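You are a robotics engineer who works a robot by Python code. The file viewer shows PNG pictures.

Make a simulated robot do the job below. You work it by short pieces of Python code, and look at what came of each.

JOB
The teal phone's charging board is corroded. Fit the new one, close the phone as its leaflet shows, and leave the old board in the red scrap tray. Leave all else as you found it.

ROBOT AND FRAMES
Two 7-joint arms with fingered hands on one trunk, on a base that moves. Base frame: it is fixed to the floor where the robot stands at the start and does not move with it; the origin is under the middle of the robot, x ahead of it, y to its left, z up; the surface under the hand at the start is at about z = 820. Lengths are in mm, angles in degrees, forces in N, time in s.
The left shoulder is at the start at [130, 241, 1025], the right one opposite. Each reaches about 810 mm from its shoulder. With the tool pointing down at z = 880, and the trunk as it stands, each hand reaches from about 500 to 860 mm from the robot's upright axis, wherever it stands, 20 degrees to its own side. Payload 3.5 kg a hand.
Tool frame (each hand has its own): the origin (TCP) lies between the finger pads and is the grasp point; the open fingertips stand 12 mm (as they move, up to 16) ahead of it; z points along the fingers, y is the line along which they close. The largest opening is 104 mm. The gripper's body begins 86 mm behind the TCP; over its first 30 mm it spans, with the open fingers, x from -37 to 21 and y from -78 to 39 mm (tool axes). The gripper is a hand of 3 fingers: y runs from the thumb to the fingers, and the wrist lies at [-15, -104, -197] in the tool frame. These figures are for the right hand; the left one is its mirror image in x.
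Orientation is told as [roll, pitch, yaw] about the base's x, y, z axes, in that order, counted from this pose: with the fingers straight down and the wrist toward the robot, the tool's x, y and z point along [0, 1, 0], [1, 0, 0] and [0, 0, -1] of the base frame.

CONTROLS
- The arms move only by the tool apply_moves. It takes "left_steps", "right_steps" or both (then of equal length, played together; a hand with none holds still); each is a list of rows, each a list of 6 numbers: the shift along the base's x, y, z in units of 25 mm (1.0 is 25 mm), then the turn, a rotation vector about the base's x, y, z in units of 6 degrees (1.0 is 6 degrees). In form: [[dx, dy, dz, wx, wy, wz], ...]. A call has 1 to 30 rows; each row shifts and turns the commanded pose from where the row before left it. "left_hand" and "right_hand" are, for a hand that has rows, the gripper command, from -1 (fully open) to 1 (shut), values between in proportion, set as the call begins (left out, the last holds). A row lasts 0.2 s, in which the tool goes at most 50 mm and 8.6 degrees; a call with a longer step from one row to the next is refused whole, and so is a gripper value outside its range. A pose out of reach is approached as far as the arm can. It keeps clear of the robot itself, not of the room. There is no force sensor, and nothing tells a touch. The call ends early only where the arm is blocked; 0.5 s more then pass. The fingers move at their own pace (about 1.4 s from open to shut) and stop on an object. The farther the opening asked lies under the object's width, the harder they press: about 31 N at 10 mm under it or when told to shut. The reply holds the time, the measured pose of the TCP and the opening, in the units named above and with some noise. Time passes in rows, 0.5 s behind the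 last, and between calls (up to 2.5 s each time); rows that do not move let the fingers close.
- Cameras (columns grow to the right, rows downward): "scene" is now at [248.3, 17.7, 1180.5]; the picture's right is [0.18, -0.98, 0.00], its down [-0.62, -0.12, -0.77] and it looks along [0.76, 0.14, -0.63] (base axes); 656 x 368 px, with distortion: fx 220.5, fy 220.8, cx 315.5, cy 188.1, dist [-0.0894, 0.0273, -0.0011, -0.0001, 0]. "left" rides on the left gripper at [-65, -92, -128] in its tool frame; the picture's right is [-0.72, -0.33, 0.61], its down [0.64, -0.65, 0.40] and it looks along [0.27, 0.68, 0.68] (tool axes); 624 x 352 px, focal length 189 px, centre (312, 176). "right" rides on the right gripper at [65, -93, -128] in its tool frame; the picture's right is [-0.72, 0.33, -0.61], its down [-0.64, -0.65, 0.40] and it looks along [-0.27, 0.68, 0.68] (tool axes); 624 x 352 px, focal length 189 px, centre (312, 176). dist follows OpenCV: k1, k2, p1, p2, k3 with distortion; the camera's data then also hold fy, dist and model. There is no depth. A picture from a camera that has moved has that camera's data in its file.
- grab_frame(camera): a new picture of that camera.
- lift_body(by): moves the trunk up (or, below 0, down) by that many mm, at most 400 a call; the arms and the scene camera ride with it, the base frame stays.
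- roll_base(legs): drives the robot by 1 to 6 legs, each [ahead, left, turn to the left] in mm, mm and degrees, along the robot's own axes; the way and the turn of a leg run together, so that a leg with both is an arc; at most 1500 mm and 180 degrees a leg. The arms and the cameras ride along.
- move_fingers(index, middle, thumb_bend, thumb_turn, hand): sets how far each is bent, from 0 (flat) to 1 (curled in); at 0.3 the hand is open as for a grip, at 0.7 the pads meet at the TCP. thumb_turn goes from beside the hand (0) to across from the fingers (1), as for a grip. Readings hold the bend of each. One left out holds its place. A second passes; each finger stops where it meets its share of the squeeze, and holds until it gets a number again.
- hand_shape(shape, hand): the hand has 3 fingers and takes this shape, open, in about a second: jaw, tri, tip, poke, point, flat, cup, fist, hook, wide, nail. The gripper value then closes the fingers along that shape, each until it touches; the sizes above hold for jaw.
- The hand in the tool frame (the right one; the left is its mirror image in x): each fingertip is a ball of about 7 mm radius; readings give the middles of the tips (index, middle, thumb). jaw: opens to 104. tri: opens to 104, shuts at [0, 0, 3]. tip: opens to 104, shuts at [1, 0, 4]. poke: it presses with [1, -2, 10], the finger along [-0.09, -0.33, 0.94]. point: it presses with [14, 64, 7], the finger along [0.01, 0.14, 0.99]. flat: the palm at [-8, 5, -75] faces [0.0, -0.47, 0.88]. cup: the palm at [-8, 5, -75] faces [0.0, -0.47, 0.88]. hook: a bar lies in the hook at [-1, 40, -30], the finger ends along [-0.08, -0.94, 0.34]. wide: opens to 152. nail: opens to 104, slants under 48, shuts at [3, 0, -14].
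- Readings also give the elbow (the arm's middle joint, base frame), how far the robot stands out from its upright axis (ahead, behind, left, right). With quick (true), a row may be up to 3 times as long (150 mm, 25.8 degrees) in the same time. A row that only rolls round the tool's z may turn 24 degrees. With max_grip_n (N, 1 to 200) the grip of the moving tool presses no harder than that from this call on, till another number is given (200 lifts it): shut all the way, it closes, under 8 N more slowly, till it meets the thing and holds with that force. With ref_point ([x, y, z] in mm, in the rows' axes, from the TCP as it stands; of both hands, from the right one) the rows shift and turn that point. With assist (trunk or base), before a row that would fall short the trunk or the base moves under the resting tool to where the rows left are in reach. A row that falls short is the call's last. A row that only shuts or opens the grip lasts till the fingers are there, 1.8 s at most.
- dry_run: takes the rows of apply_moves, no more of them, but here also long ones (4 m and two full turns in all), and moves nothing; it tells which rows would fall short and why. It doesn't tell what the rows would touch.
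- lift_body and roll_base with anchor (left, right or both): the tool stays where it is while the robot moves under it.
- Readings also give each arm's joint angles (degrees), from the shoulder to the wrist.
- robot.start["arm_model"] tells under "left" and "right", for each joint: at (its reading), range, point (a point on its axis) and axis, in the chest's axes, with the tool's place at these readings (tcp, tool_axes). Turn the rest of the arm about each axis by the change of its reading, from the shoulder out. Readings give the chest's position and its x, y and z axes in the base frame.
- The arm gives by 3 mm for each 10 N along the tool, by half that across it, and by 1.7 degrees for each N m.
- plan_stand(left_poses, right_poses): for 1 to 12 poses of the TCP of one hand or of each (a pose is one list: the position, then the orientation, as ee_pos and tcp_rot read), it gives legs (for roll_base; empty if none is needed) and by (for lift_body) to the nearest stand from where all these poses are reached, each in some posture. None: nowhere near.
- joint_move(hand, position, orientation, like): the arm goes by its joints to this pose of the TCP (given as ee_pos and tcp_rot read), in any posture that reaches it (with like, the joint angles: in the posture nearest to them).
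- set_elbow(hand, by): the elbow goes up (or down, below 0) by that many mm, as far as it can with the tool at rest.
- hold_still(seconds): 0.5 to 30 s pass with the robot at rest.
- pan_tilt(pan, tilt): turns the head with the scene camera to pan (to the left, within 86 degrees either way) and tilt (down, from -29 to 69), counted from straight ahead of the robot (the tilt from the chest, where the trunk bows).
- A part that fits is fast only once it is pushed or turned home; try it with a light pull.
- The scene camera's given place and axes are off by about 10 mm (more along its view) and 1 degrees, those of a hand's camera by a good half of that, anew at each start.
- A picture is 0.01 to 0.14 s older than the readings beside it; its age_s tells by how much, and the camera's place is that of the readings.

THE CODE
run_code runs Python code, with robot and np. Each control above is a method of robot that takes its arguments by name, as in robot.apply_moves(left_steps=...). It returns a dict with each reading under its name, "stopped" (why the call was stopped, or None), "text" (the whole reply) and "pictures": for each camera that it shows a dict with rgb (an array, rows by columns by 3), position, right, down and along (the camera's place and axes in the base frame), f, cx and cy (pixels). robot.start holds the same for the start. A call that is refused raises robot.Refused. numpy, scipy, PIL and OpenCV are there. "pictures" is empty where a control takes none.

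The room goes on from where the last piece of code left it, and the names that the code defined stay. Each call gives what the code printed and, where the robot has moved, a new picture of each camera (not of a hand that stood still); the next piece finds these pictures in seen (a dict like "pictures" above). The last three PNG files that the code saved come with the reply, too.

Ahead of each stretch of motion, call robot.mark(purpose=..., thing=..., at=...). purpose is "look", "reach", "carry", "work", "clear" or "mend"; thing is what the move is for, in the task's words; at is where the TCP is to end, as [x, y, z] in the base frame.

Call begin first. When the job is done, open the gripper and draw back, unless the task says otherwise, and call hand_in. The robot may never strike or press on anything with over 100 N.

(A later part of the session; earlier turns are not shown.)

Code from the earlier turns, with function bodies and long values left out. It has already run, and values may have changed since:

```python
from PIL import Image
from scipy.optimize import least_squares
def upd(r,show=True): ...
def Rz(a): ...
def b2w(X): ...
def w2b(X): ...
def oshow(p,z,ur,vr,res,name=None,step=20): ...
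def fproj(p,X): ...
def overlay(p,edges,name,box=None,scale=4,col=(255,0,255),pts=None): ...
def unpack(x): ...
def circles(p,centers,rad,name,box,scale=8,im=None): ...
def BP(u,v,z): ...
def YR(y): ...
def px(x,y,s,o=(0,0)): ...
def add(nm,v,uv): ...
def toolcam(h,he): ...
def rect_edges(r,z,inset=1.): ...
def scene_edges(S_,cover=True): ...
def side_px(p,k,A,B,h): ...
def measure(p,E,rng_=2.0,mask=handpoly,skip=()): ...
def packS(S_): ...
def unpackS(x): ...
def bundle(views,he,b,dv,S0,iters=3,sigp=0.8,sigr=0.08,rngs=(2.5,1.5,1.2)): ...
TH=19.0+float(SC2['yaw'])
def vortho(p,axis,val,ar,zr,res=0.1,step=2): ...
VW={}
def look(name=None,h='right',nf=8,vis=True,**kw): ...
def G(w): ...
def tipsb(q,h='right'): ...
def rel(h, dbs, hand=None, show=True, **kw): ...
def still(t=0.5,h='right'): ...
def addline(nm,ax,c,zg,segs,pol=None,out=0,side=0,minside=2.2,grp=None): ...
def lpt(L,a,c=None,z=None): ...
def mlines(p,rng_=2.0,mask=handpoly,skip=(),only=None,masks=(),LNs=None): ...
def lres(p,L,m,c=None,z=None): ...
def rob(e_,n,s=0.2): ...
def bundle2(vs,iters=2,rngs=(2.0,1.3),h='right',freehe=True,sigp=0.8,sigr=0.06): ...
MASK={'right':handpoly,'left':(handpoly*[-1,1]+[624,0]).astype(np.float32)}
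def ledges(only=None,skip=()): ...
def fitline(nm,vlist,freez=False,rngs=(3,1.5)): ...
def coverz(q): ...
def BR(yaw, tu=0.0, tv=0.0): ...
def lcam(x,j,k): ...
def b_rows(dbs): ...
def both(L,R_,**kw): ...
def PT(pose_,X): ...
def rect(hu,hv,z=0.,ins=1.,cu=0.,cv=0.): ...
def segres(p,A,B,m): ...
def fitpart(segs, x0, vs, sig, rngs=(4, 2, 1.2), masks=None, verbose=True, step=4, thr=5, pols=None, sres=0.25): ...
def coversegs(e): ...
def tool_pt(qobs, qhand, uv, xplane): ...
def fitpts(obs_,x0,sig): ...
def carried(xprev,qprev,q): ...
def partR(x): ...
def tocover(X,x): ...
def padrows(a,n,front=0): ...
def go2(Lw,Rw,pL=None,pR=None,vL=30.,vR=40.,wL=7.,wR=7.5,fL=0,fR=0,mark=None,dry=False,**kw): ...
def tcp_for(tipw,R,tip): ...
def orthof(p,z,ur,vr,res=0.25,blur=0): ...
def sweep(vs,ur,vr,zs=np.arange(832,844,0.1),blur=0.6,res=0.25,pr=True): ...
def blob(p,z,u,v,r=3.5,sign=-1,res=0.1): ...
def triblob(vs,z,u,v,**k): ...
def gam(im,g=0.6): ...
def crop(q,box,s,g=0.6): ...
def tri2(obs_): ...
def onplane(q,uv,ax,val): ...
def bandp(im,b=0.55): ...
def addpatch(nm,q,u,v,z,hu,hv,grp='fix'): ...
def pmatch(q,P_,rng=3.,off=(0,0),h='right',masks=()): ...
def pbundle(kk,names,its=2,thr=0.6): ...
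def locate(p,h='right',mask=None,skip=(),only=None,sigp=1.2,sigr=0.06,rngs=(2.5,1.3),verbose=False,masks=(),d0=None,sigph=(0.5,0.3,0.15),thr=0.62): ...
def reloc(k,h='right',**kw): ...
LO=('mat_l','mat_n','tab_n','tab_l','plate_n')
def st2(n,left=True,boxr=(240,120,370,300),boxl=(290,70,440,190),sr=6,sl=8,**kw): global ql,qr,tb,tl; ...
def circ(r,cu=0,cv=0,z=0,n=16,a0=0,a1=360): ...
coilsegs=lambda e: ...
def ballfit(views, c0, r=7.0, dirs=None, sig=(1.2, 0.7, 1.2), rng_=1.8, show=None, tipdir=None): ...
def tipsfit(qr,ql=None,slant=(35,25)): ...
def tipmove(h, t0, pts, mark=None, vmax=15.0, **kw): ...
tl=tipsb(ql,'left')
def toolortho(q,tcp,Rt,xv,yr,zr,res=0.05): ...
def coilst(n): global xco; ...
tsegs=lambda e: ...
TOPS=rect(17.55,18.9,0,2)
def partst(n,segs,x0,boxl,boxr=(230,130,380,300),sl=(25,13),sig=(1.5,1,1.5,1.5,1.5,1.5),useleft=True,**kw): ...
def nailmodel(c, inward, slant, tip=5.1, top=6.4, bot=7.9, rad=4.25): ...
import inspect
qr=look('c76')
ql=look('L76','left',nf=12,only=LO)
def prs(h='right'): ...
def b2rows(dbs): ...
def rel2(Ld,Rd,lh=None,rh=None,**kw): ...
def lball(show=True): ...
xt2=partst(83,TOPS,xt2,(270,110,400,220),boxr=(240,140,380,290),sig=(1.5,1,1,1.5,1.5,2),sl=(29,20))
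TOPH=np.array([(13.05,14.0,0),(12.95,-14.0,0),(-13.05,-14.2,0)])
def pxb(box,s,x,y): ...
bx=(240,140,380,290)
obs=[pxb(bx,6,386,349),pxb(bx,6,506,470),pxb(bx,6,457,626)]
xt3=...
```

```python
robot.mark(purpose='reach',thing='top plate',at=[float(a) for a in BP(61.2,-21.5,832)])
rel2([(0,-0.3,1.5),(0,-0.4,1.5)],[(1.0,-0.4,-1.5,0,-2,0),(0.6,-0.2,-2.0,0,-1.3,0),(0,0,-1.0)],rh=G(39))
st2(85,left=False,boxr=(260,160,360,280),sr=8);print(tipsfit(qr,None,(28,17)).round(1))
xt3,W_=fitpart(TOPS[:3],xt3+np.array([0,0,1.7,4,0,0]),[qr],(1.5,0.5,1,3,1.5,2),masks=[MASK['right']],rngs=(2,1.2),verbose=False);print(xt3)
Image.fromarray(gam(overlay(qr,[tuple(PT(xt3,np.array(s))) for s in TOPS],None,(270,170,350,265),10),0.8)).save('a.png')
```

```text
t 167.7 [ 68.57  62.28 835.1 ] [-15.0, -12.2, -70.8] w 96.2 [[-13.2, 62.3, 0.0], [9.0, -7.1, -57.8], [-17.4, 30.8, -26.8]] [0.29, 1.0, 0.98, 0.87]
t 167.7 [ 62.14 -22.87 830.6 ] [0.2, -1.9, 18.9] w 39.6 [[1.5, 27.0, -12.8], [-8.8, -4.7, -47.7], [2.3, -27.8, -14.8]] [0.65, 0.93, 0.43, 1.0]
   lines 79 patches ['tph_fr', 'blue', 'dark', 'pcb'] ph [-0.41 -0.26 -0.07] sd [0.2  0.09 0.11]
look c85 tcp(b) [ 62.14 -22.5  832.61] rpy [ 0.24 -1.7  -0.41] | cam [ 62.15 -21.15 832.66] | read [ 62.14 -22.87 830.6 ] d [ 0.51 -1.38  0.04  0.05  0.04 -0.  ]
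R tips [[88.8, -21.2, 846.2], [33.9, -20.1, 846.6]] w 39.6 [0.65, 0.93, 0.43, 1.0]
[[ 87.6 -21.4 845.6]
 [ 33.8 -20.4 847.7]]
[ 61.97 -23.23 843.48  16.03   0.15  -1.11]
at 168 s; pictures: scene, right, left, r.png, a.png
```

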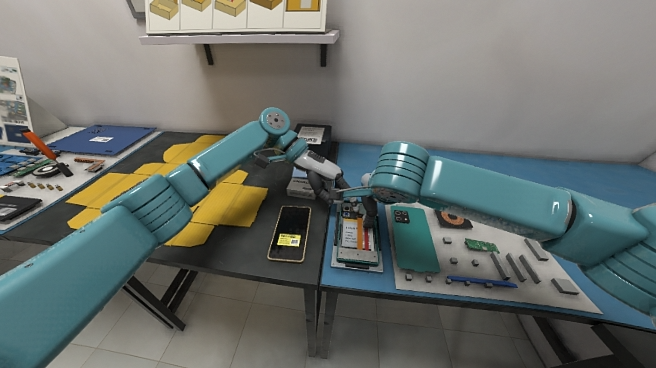

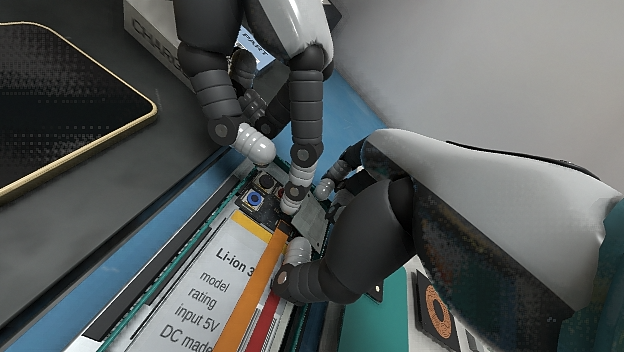

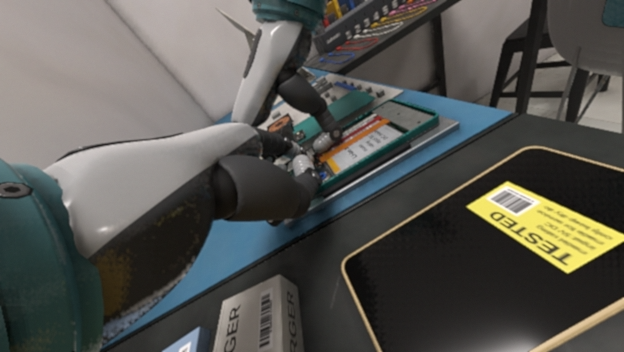

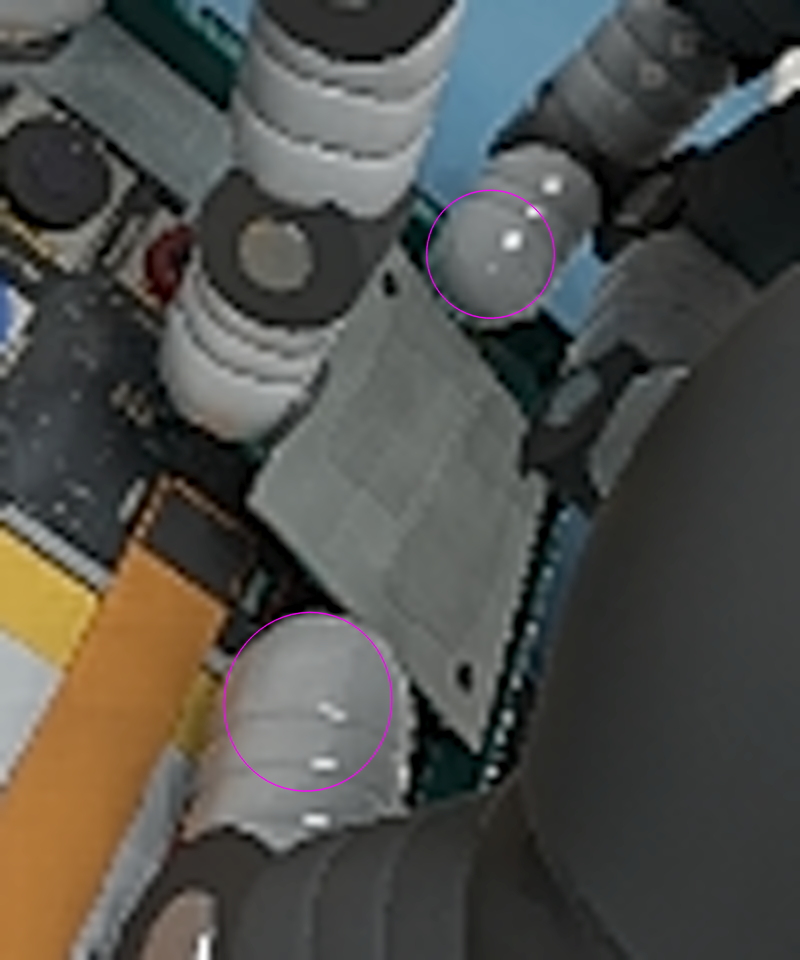

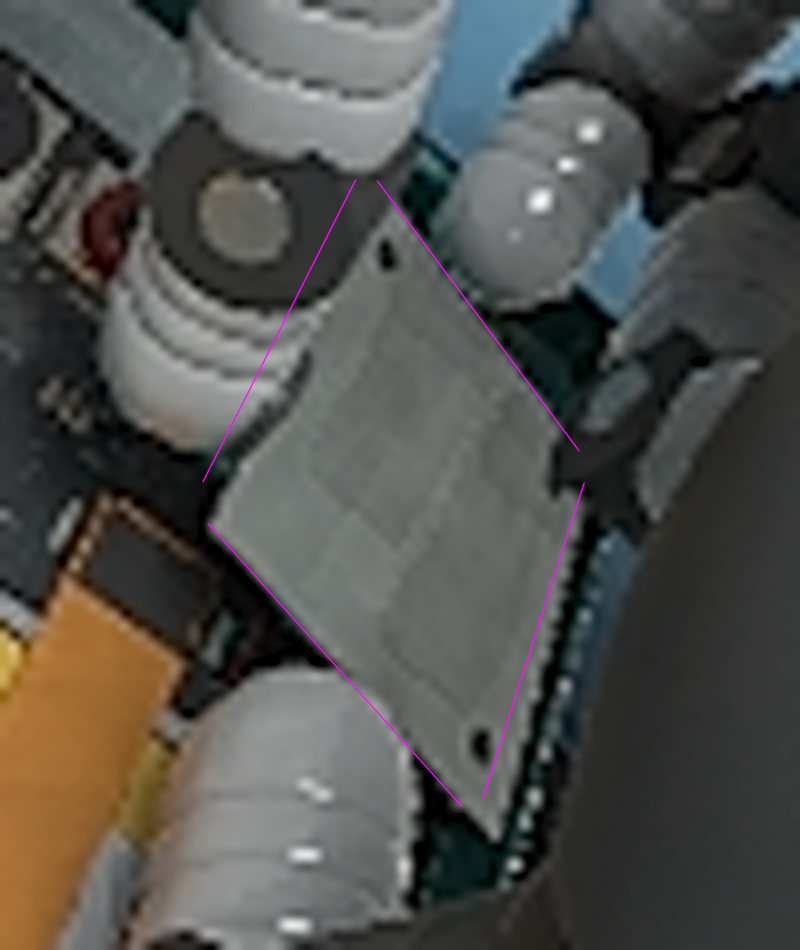

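```python
r=rel('right',[(0.3,0,0.3),(0,0,0),(0,0,0),(0,0,0),(0,0,0)],hand=G(20),max_grip_n=4)
r=still(0.6)
st2(86,left=False,boxr=(260,160,360,280),sr=8);print(tipsfit(qr,None,(26,14)).round(1))
xt3,W_=fitpart(TOPS[:3],xt3,[qr],(1.5,0.5,1,3,1.5,2),masks=[MASK['right']],rngs=(2,1.2),verbose=False);print(xt3)
Image.fromarray(gam(overlay(qr,[tuple(PT(xt3,np.array(s))) for s in TOPS],None,(270,170,350,265),10),0.8)).save('a.png')
```

```text
t 169.3 stop None [ 63.8  -21.43 832.2 ] [0.3, -1.9, 18.9] w 31.5 [[1.5, 22.8, -13.9], [-9.0, -2.1, -55.1], [1.2, -24.0, -14.4]]
t 169.9 [ 63.8  -21.43 832.2 ] [0.3, -1.9, 18.9] w 31.4 [[1.5, 22.8, -13.9], [-9.0, -2.1, -55.1], [1.2, -24.0, -14.4]] [0.7, 0.98, 0.5, 1.0]
   lines 79 patches ['tph_fr', 'blue', 'dark', 'pcb'] ph [-0.43 -0.29 -0.06] sd [0.2  0.1  0.11]
look c86 tcp(b) [ 62.81 -22.19 833.  ] rpy [ 0.29 -1.69 -0.4 ] | cam [ 62.81 -21.02 832.19] | read [ 63.8  -21.43 832.2 ] d [ 0.41 -1.08  0.82 -0.    0.01 -0.01]
R tips [[85.2, -20.9, 847.6], [38.4, -20.9, 846.7]] w 31.4 [0.7, 0.98, 0.5, 1.0]
[[ 84.7 -21.1 847.8]
 [ 38.4 -21.1 847.5]]
[ 61.85 -23.22 843.33  15.82   0.45  -0.68]
at 170 s; pictures: scene, right, r.png, a.png
```

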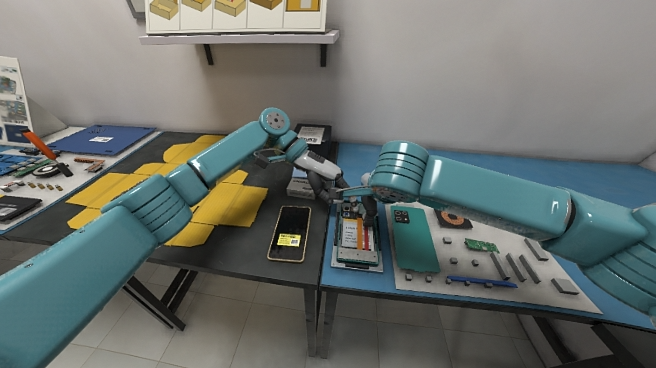

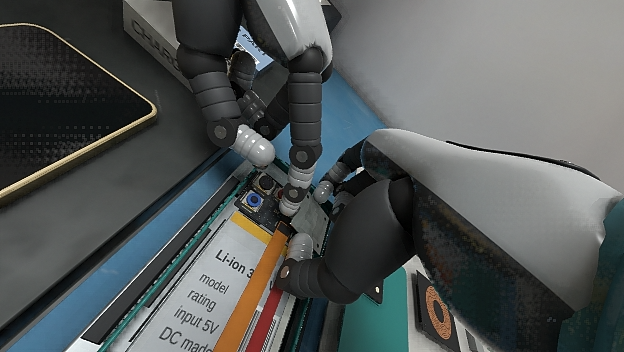

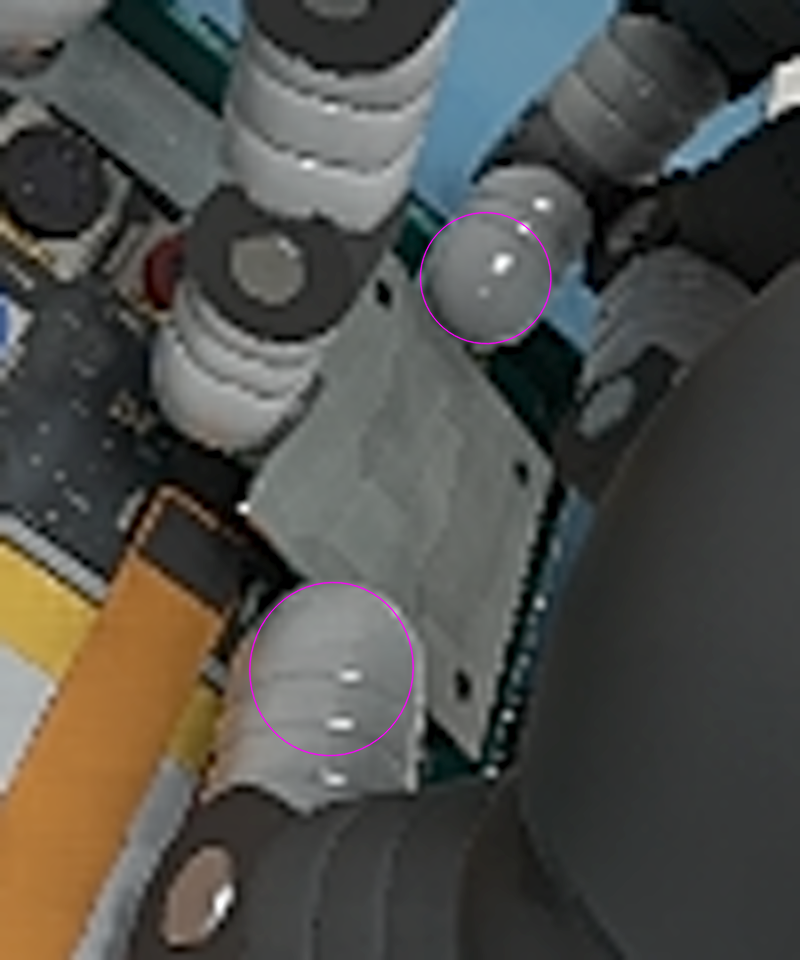

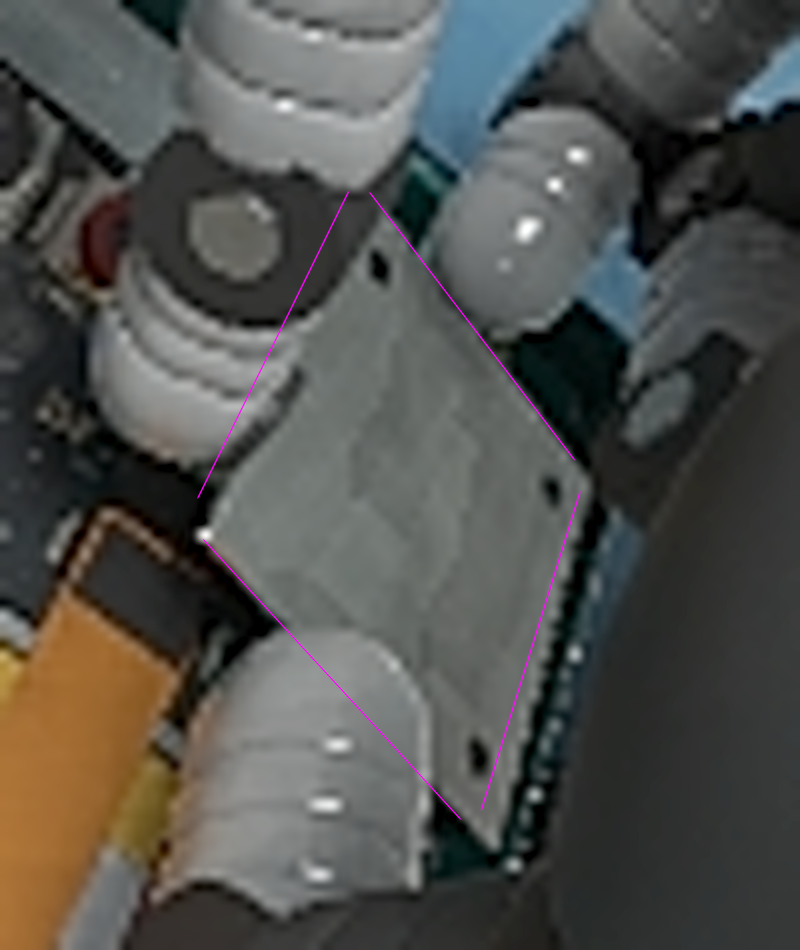

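```python
robot.mark(purpose='carry',thing='top plate',at=[float(a) for a in BP(63,-21,848)])
rel2([(0,3,0),(0,5,1),(0,5,4),(0,3,4)],[(0,0,0),(0,0.7,0),(0,0.7,3),(0,0,6),(0,0,6)])
st2(87,left=False,boxr=(260,160,360,280),sr=8);print(tipsfit(qr,None,(26,14)).round(1))
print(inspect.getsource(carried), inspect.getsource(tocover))
xt4,W_=fitpart(TOPS,xt3+np.array([*(w2b(qr['tcp'])-w2b(VW['c86']['tcp'])),0,0,0]),[qr],(1.5,1,1,4,1.5,2),masks=[MASK['right']],rngs=(2,1.2),verbose=False);print(xt4)
Image.fromarray(gam(overlay(qr,W_,None,(270,170,350,265),10),0.8)).save('a.png')
```

```text
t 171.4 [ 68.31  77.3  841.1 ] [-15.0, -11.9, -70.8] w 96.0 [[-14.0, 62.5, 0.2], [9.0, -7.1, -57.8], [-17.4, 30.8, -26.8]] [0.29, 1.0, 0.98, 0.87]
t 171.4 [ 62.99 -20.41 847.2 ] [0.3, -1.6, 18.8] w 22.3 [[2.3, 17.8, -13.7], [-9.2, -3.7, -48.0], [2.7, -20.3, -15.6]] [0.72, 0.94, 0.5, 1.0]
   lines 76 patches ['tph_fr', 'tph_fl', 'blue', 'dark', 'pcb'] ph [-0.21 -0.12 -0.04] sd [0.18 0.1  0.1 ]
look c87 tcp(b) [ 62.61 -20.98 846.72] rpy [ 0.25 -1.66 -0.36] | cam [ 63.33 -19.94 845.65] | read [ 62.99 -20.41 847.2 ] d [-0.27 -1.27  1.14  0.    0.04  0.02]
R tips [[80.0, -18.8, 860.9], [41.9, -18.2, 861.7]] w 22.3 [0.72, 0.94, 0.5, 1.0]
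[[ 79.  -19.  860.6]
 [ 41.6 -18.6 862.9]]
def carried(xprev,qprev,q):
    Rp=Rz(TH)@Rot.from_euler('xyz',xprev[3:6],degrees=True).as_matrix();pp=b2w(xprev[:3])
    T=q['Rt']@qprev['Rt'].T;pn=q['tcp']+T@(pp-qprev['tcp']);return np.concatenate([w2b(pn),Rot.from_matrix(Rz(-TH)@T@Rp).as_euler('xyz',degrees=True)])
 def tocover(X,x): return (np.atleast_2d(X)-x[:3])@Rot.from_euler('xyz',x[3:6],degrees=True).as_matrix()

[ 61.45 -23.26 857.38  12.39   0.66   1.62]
at 171 s; pictures: scene, right, left, r.png, a.png
```

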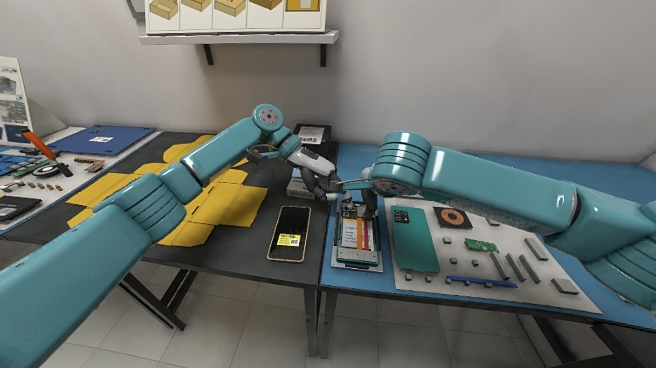

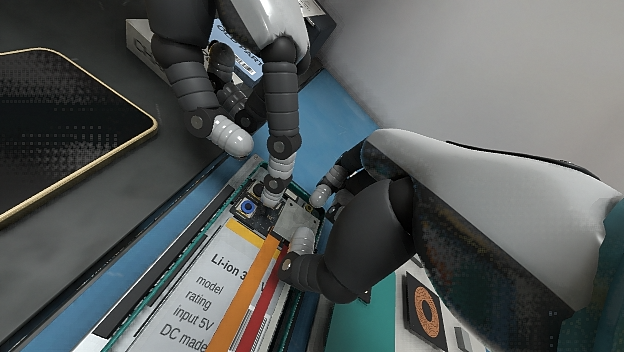

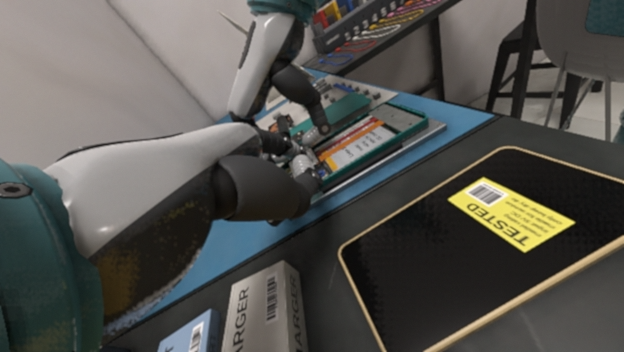

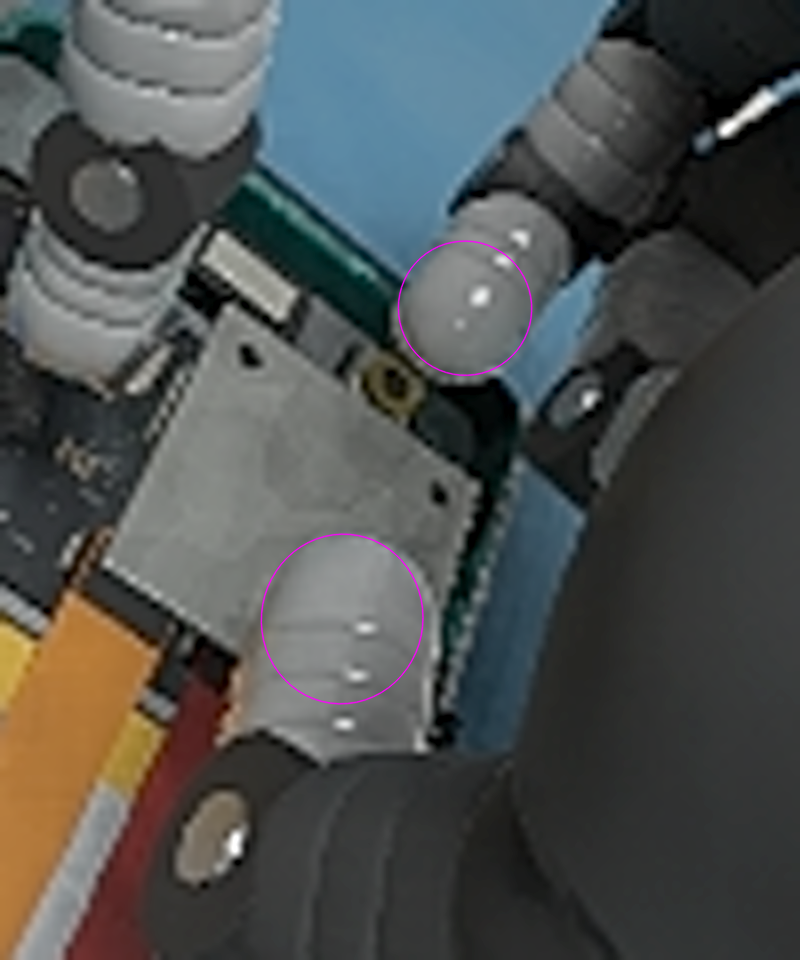

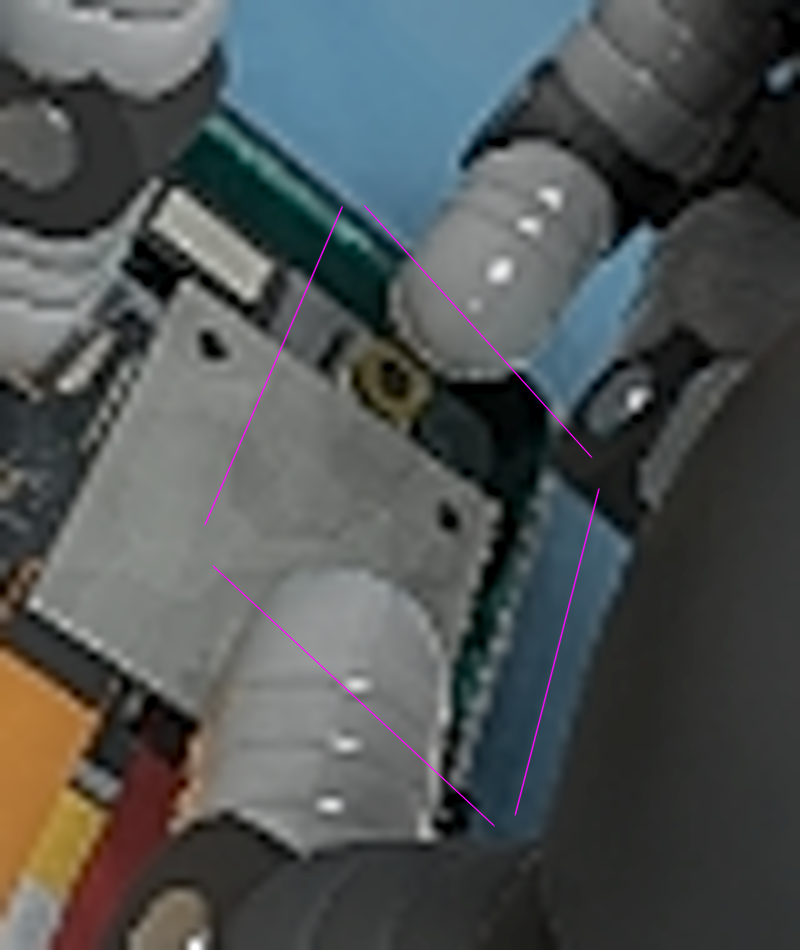

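```python
ql=look('L87','left',nf=12,only=LO);tl=tipsb(ql,'left');print(tl[0]);lb=lball()
xt4,W_=fitpart(TOPS,np.array([62.5,-22.5,838.2,-1.5,2,-1]),[qr],(2,1.5,0.4,1,1,2),masks=[MASK['right']],rngs=(3,2,1.2),verbose=False);print(xt4)
Image.fromarray(gam(overlay(qr,W_,None,(270,170,350,265),10),0.8)).save('a.png')
im=oshow(qr,838.2,(25,100),(-50,40),0.1,'b.png',10)
for k in ['c83','c84','c85','c86']:
    q=VW[k];print(k,q['state']['left_fingertips'][0],w2b(np.array(q['state']['left_ee_pos'])))
```

```text
lines 88 patches ['lab', 'lab2', 'scrNL', 'tph_nr', 'holeL', 'holeM'] ph [ 0.39 -0.49  0.12] sd [0.28 0.16 0.36]
look L87 tcp(b) [ 67.54  75.26 843.57] rpy [-15.02 -11.78 -90.05] | cam [ 67.37  75.75 842.  ] | read [ 68.31  77.3  841.1 ] d [ 0.14 -0.57  1.62  0.04 -0.02  0.08]
[ 53.92  14.79 859.7 ]
Lball [ 53.5  15.3 859.5] 7
[ 62.71 -22.46 838.2   -1.66   2.15   0.99]
c83 [-13.9, 63.3, 0.0] [ 65.85  67.25 823.4 ]
c84 [-13.9, 61.2, 0.1] [ 68.7   60.53 831.2 ]
c85 [-13.2, 62.3, 0.0] [ 68.57  62.28 835.1 ]
c86 [-13.2, 62.5, 0.1] [ 68.63  62.46 834.6 ]
at 171 s; pictures: a.png, b.png
```

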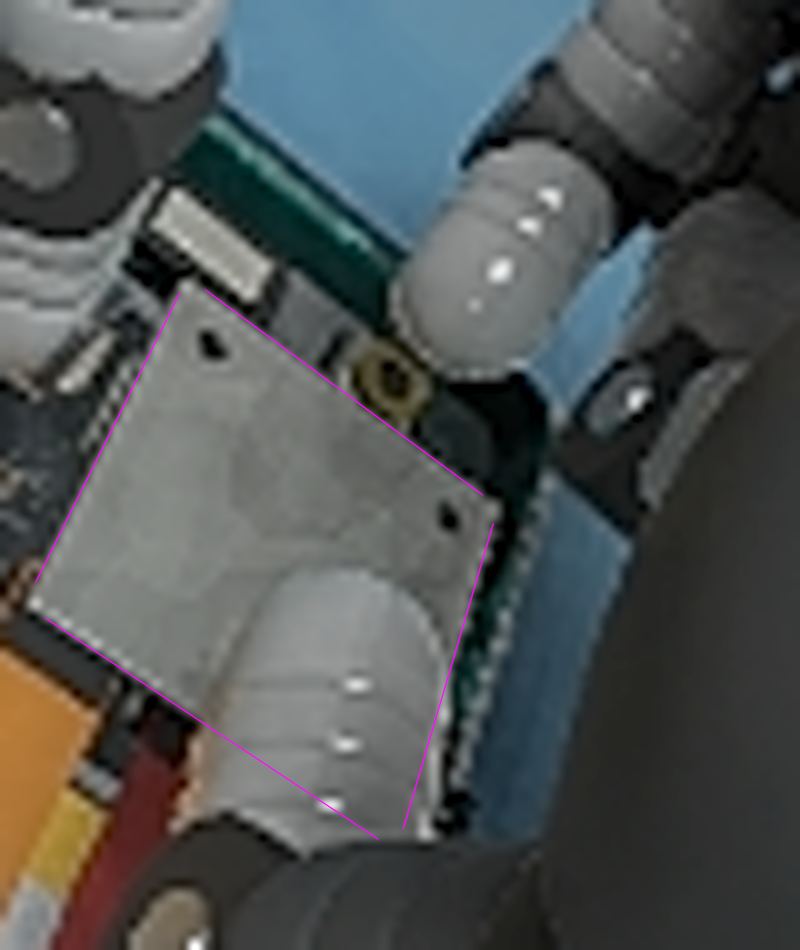

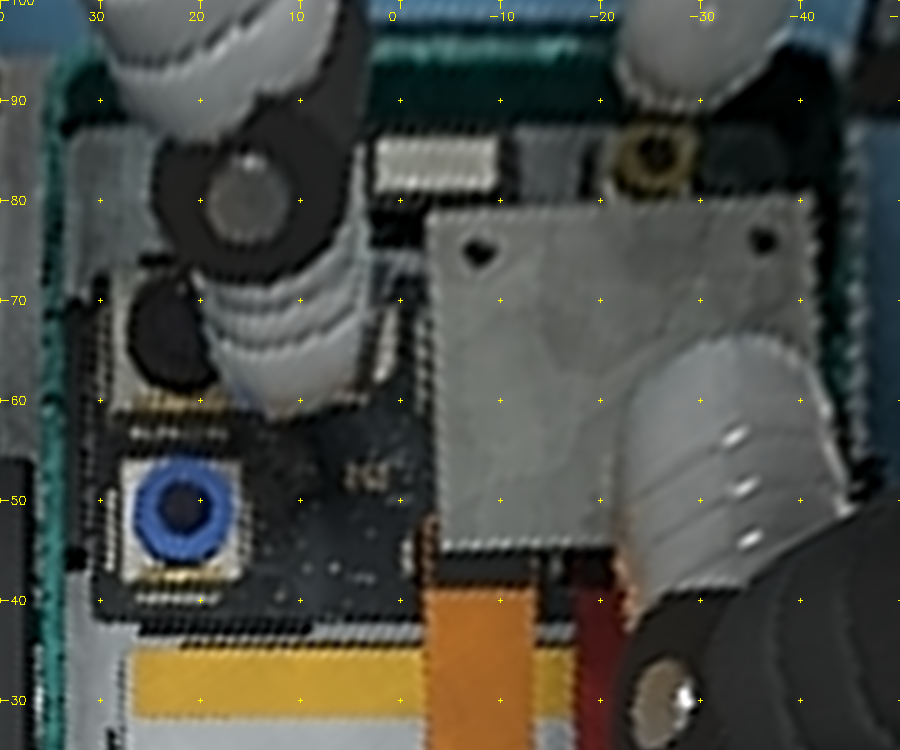

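```python
robot.mark(purpose='mend',thing='top plate (pinch it again)',at=[float(a) for a in BP(62.5,-23,834.5)])
rel2([(0,-4,-3),(0,-4,-6),(0,-0.8,-6),(0,0,-3.2)],[(0,-0.7,-1),(0,-0.7,-4),(0,-0.4,-4.5),(0,0,-2.5)],rh=G(41),max_grip_n=6)
st2(88,boxr=(260,160,360,280),sr=8,boxl=(270,110,400,220));print(tipsfit(qr,None,(28,18)).round(1));lb=lball()
```

```text
t 172.7 [ 66.95  66.44 825.7 ] [-15.0, -11.9, -70.8] w 96.0 [[-14.0, 62.5, 0.2], [9.0, -7.1, -57.8], [-17.4, 30.8, -26.8]] [0.29, 1.0, 0.98, 0.87]
t 172.7 [ 61.8  -22.32 832.4 ] [0.3, -1.7, 19.0] w 41.6 [[1.1, 28.2, -13.9], [-9.2, -3.7, -48.0], [1.4, -27.7, -15.0]] [0.64, 0.93, 0.42, 1.0]
   lines 77 patches ['tph_fr', 'blue', 'dark'] ph [-0.32 -0.16 -0.05] sd [0.21 0.11 0.13]
look c88 tcp(b) [ 62.75 -22.63 833.95] rpy [ 0.22 -1.68 -0.37] | cam [ 62.53 -22.21 833.24] | read [ 61.8  -22.32 832.4 ] d [ 0.35 -0.31  0.7  -0.01 -0.   -0.  ]
R tips [[90.5, -21.8, 848.7], [34.6, -21.1, 848.1]] w 41.6 [0.64, 0.93, 0.42, 1.0]
   lines 96 patches ['lab', 'scrNL', 'tph_nr', 'holeL', 'holeM'] ph [ 0.12 -0.06 -0.04] sd [0.22 0.17 0.32]
look L88 tcp(b) [ 66.26  65.92 825.96] rpy [-14.98 -11.81 -90.07] | cam [ 65.57  66.44 825.4 ] | read [ 66.95  66.44 825.7 ] d [ 0.62 -0.47  0.63  0.05 -0.02  0.1 ]
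L tip [ 52.6   5.5 842.1] [-14.0, 62.5, 0.2]
[[ 89.5 -21.9 848.1]
 [ 34.2 -21.3 848.5]]
Lball [ 52.9   5.8 842.4] 8
at 173 s; pictures: scene, right, left, r.png, l.png
```

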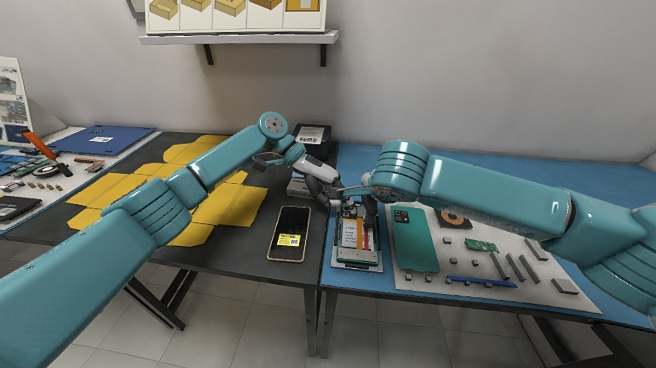

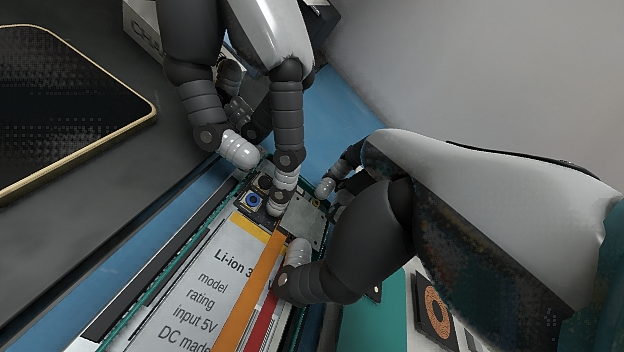

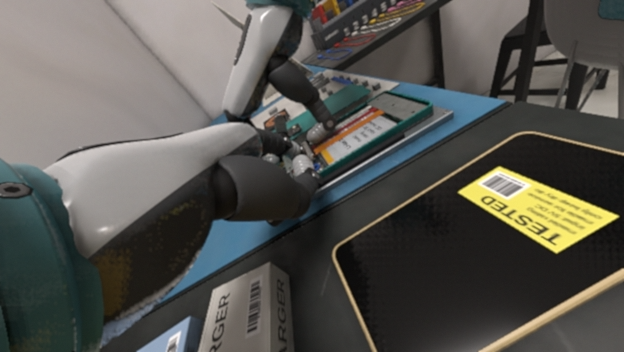

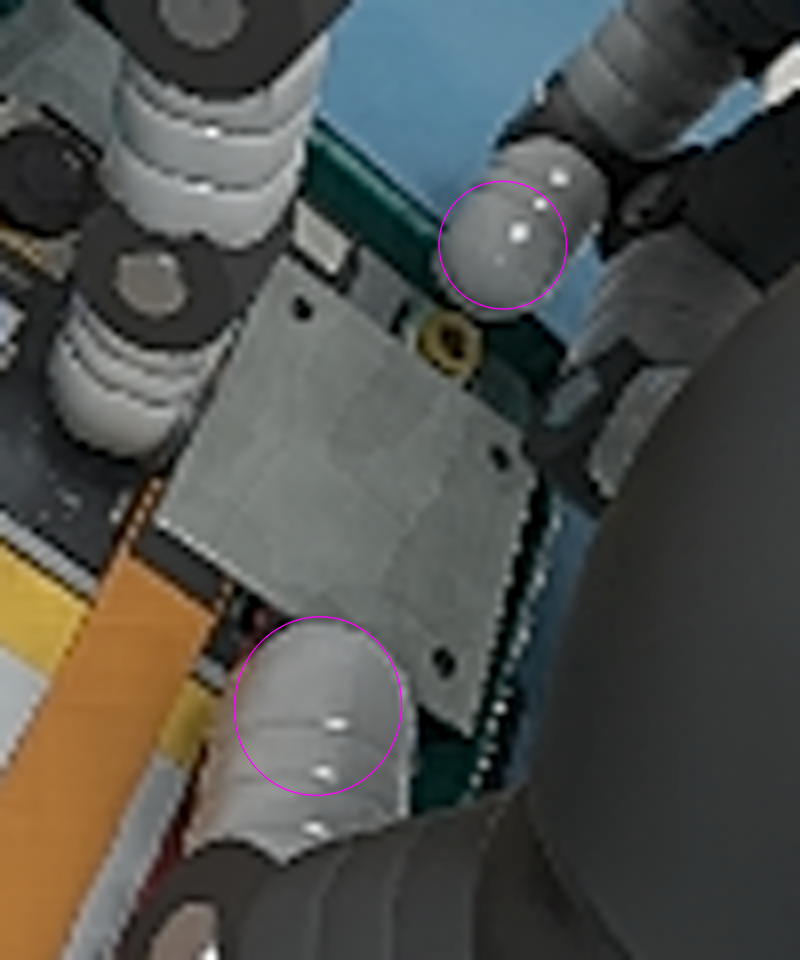

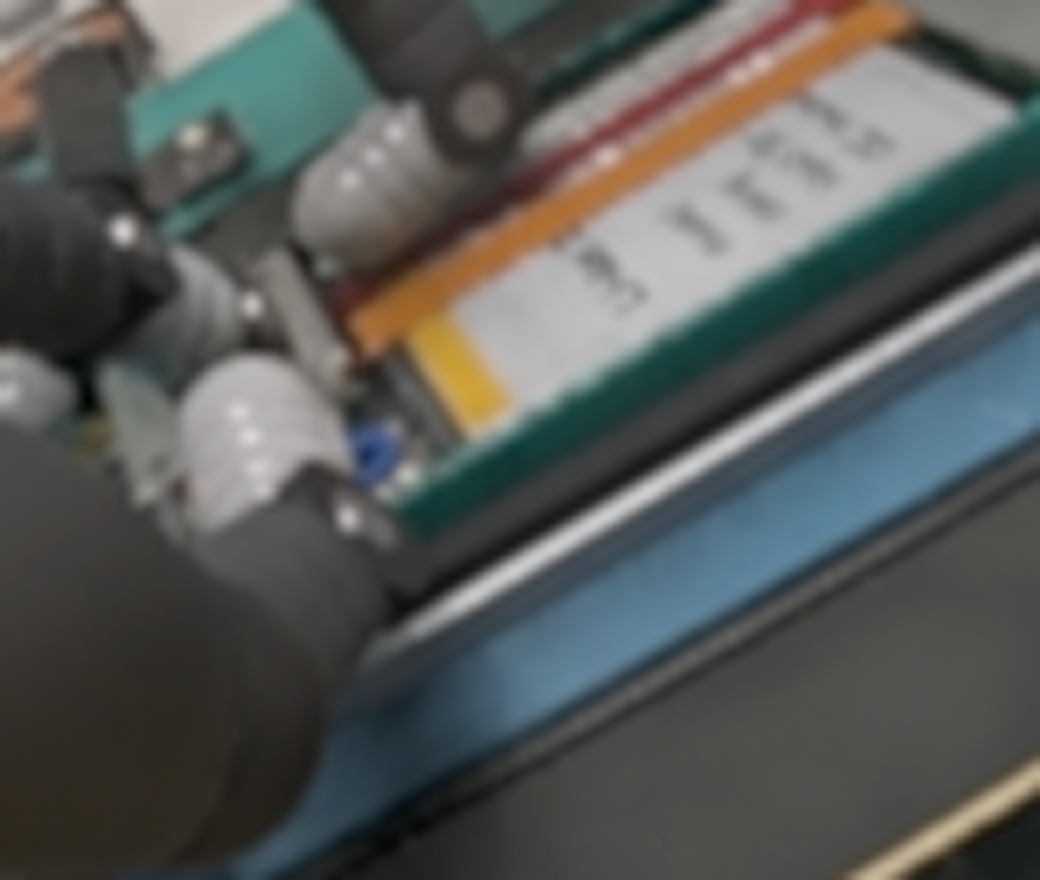

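```python
robot.mark(purpose='work',thing='top plate (raise its left edge)',at=[float(a) for a in BP(67,56,842)])
r=rel('left',[(0.3,-2.2,-1.1),(0.3,-2.2,0),(0,-1.6,0),(0,-0.2,1.5),(0,-0.4,4),(0,-0.9,4.5),(0,-1.3,4.2),(0,-1.1,2.6)])
st2(89,left=False,boxr=(260,160,360,280),sr=8);print(tipsfit(qr,None,(28,18)).round(1))
def platefit(q,x0,sig=(1.5,0.5,1,4,1.5,2),segs=None,box=(270,170,350,265)):
    x,W_=fitpart(segs or TOPS[:3],np.array(x0,float),[q],sig,masks=[MASK['right']],rngs=(3,2,1.2),verbose=False);print('plate',x)
    Image.fromarray(gam(overlay(q,[tuple(PT(x,np.array(s))) for s in TOPS],None,box,10),0.8)).save('a.png');return x
xt3=platefit(qr,[62.7,-24.7,846.6,25,0.5,0])
```

```text
t 174.8 stop None [ 67.66  56.03 839.5 ] [-15.0, -11.9, -70.8] w 0.0 [[-14.0, 62.5, 0.2], [9.0, -7.1, -57.8], [-17.4, 30.8, -26.8]]
   lines 82 patches ['tph_fr', 'blue', 'red', 'dark', 'pcb'] ph [-0.38 -0.14 -0.08] sd [0.2  0.11 0.13]
look c89 tcp(b) [ 62.72 -22.62 834.13] rpy [ 0.23 -1.68 -0.4 ] | cam [ 62.5  -22.17 833.4 ] | read [ 61.8  -22.32 832.5 ] d [ 0.33 -0.29  0.7  -0.01 -0.01 -0.02]
R tips [[90.5, -21.8, 848.9], [34.6, -21.1, 848.3]] w 41.6 [0.64, 0.93, 0.42, 1.0]
[[ 90.1 -21.7 848.2]
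 [ 34.1 -21.3 848.8]]
plate [ 61.52 -24.67 846.36  24.62  -0.34  -0.68]
at 176 s; pictures: scene, left, r.png, a.png
```

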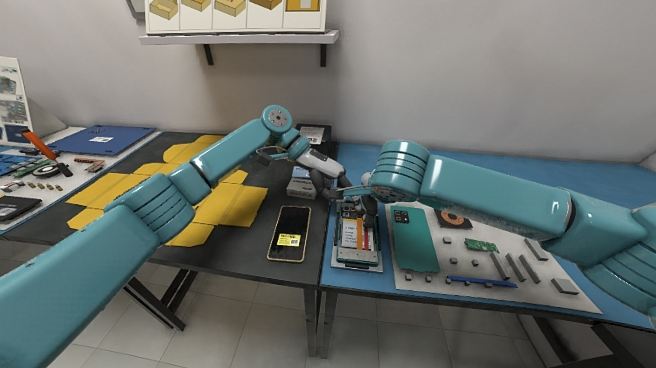

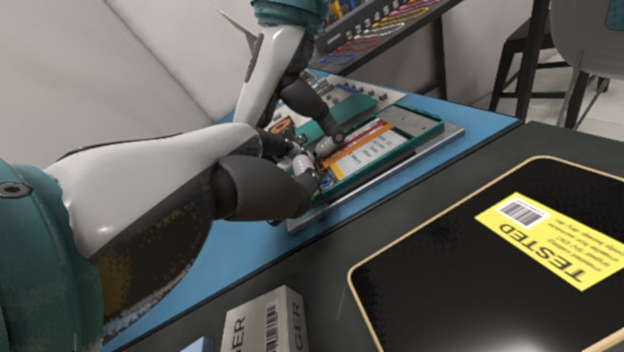

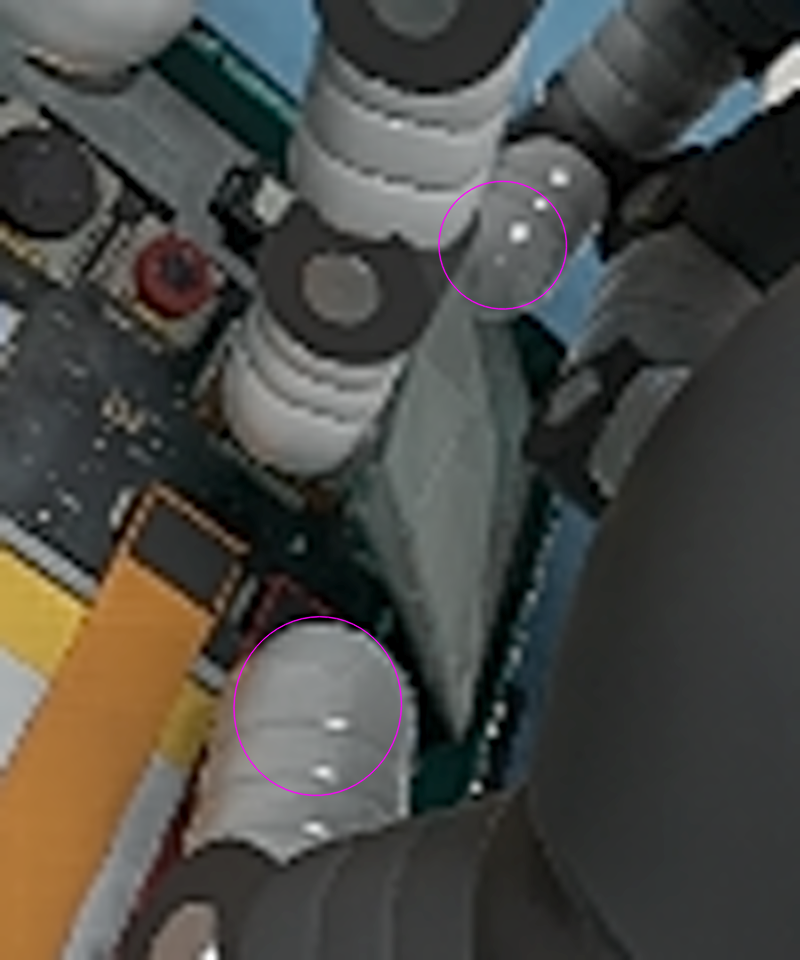

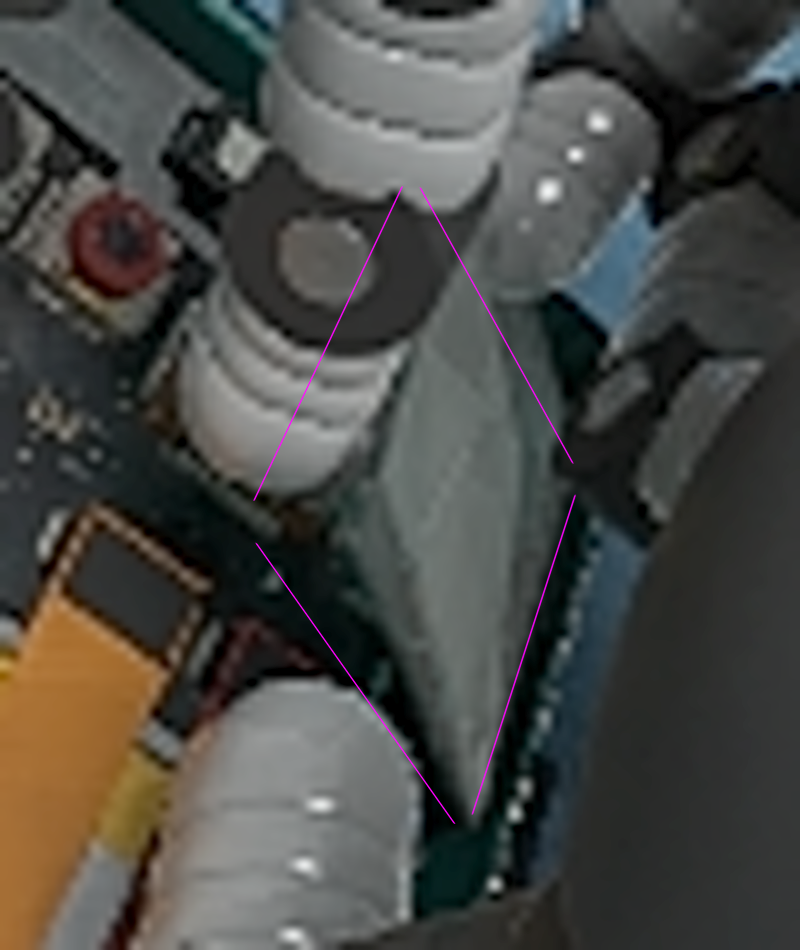

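```python
st2(90,boxr=(260,160,360,280),sr=8,boxl=(270,110,400,220))
Image.fromarray(crop(qr,(260,160,360,280),8,0.8)).save('r.png')
```

```text
lines 82 patches ['tph_fr', 'blue', 'red', 'dark', 'pcb'] ph [-0.39 -0.14 -0.08] sd [0.2  0.11 0.13]
look c90 tcp(b) [ 62.73 -22.63 834.09] rpy [ 0.24 -1.68 -0.4 ] | cam [ 62.5  -22.17 833.4 ] | read [ 61.8  -22.32 832.5 ] d [ 0.36 -0.32  0.67 -0.   -0.01 -0.02]
R tips [[90.5, -21.8, 848.8], [34.6, -21.1, 848.3]] w 41.6 [0.64, 0.93, 0.42, 1.0]
   lines 103 patches ['lab', 'scrNL', 'tph_nr', 'holeL', 'holeM'] ph [ 0.37 -0.59  0.13] sd [0.26 0.18 0.34]
look L90 tcp(b) [ 67.74  55.76 841.63] rpy [-14.96 -11.82 -90.01] | cam [ 67.7   56.99 840.31] | read [ 67.66  56.03 839.5 ] d [ 0.21 -1.34  1.36  0.04 -0.03  0.1 ]
L tip [ 54.1  -4.7 857.8] [-14.0, 62.5, 0.2]
at 176 s; pictures: l.png, r.png
```

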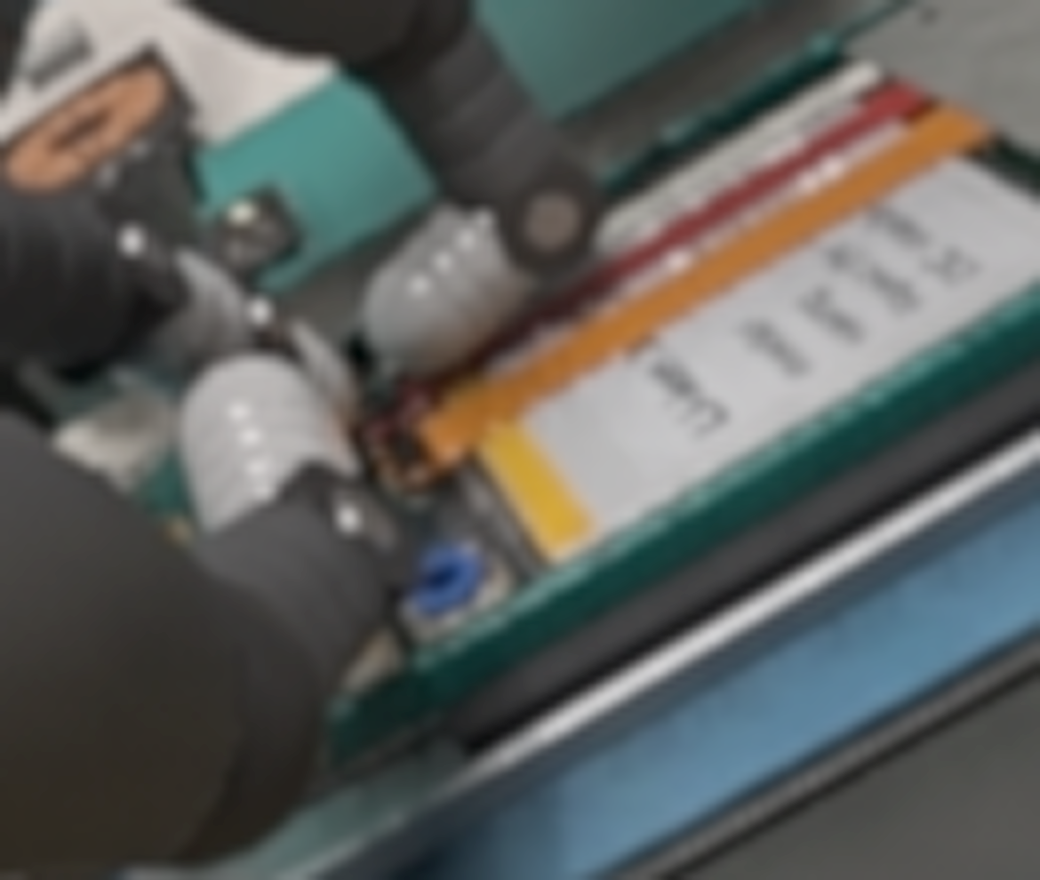

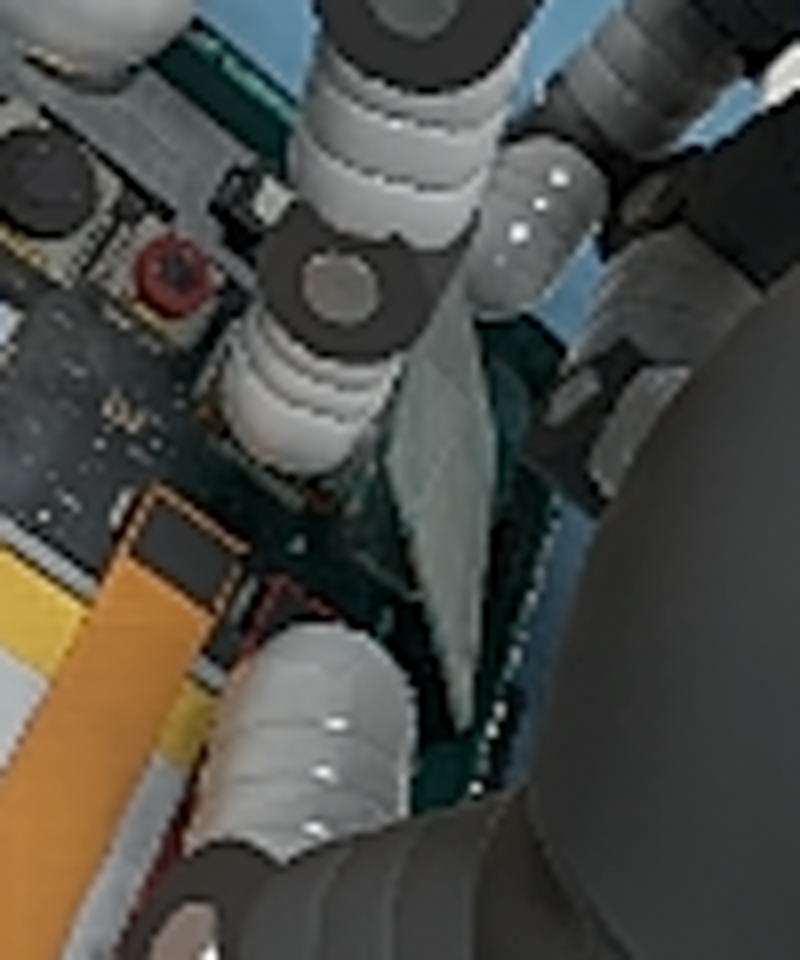

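```python
bx=(260,160,360,280)
Image.fromarray(crop(qr,(295,180,340,260),14,0.7)).save('r.png')
lb=lball()
obs=[pxb(bx,8,386,462),pxb(bx,8,465,740),pxb(bx,8,496,440)]
X3=np.array([(-17.55,18.9,0),(-17.55,-18.9,0),(17.55,-18.9,0)])
for z0 in (835,837,838.5,840):
    def f(x):
        uv=fproj(qr,PT(x,X3));c=w2b(PT(x,X3))
        return np.concatenate([(uv-np.array(obs)).ravel()/0.4,[(c[1,2]-z0)/0.2]])
    s_=least_squares(f,[62,-24,844,28,15,0]);x=s_.x
    lc=tocover(lb,x)[0]
    print(z0,x.round(1),round(s_.cost,1),w2b(PT(x,np.vstack([X3,[(17.55,18.9,0)]]))).round(1).tolist(),'ball in plate frame',lc.round(1))
```

```text
Lball [ 52.8  -4.3 857.1] 7
835 [ 66.9 -27.7 843.6  38.1   9.9   4.1] 28.1 [[50.6, -14.0, 858.1], [48.7, -44.0, 835.2], [83.2, -41.5, 829.2], [85.0, -11.5, 852.1]] ball in plate frame [-14.5  26.1  -6.3]
837 [ 65.5 -26.5 845.7  38.3   9.9   4.3] 20.2 [[49.2, -12.9, 860.2], [47.4, -42.8, 837.1], [81.8, -40.2, 831.1], [83.6, -10.3, 854.2]] ball in plate frame [-12.8  24.   -7. ]
838.5 [ 64.5 -25.7 847.2  38.4  10.    4.5] 15.1 [[48.1, -12.1, 861.8], [46.4, -41.9, 838.6], [80.8, -39.2, 832.6], [82.6, -9.4, 855.7]] ball in plate frame [-11.5  22.5  -7.5]
840 [ 63.4 -24.8 848.7  38.5  10.    4.6] 10.5 [[47.0, -11.3, 863.3], [45.3, -41.1, 840.1], [79.8, -38.3, 834.0], [81.5, -8.5, 857.2]] ball in plate frame [-10.3  20.9  -8. ]
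at 176 s; pictures: r.png
```

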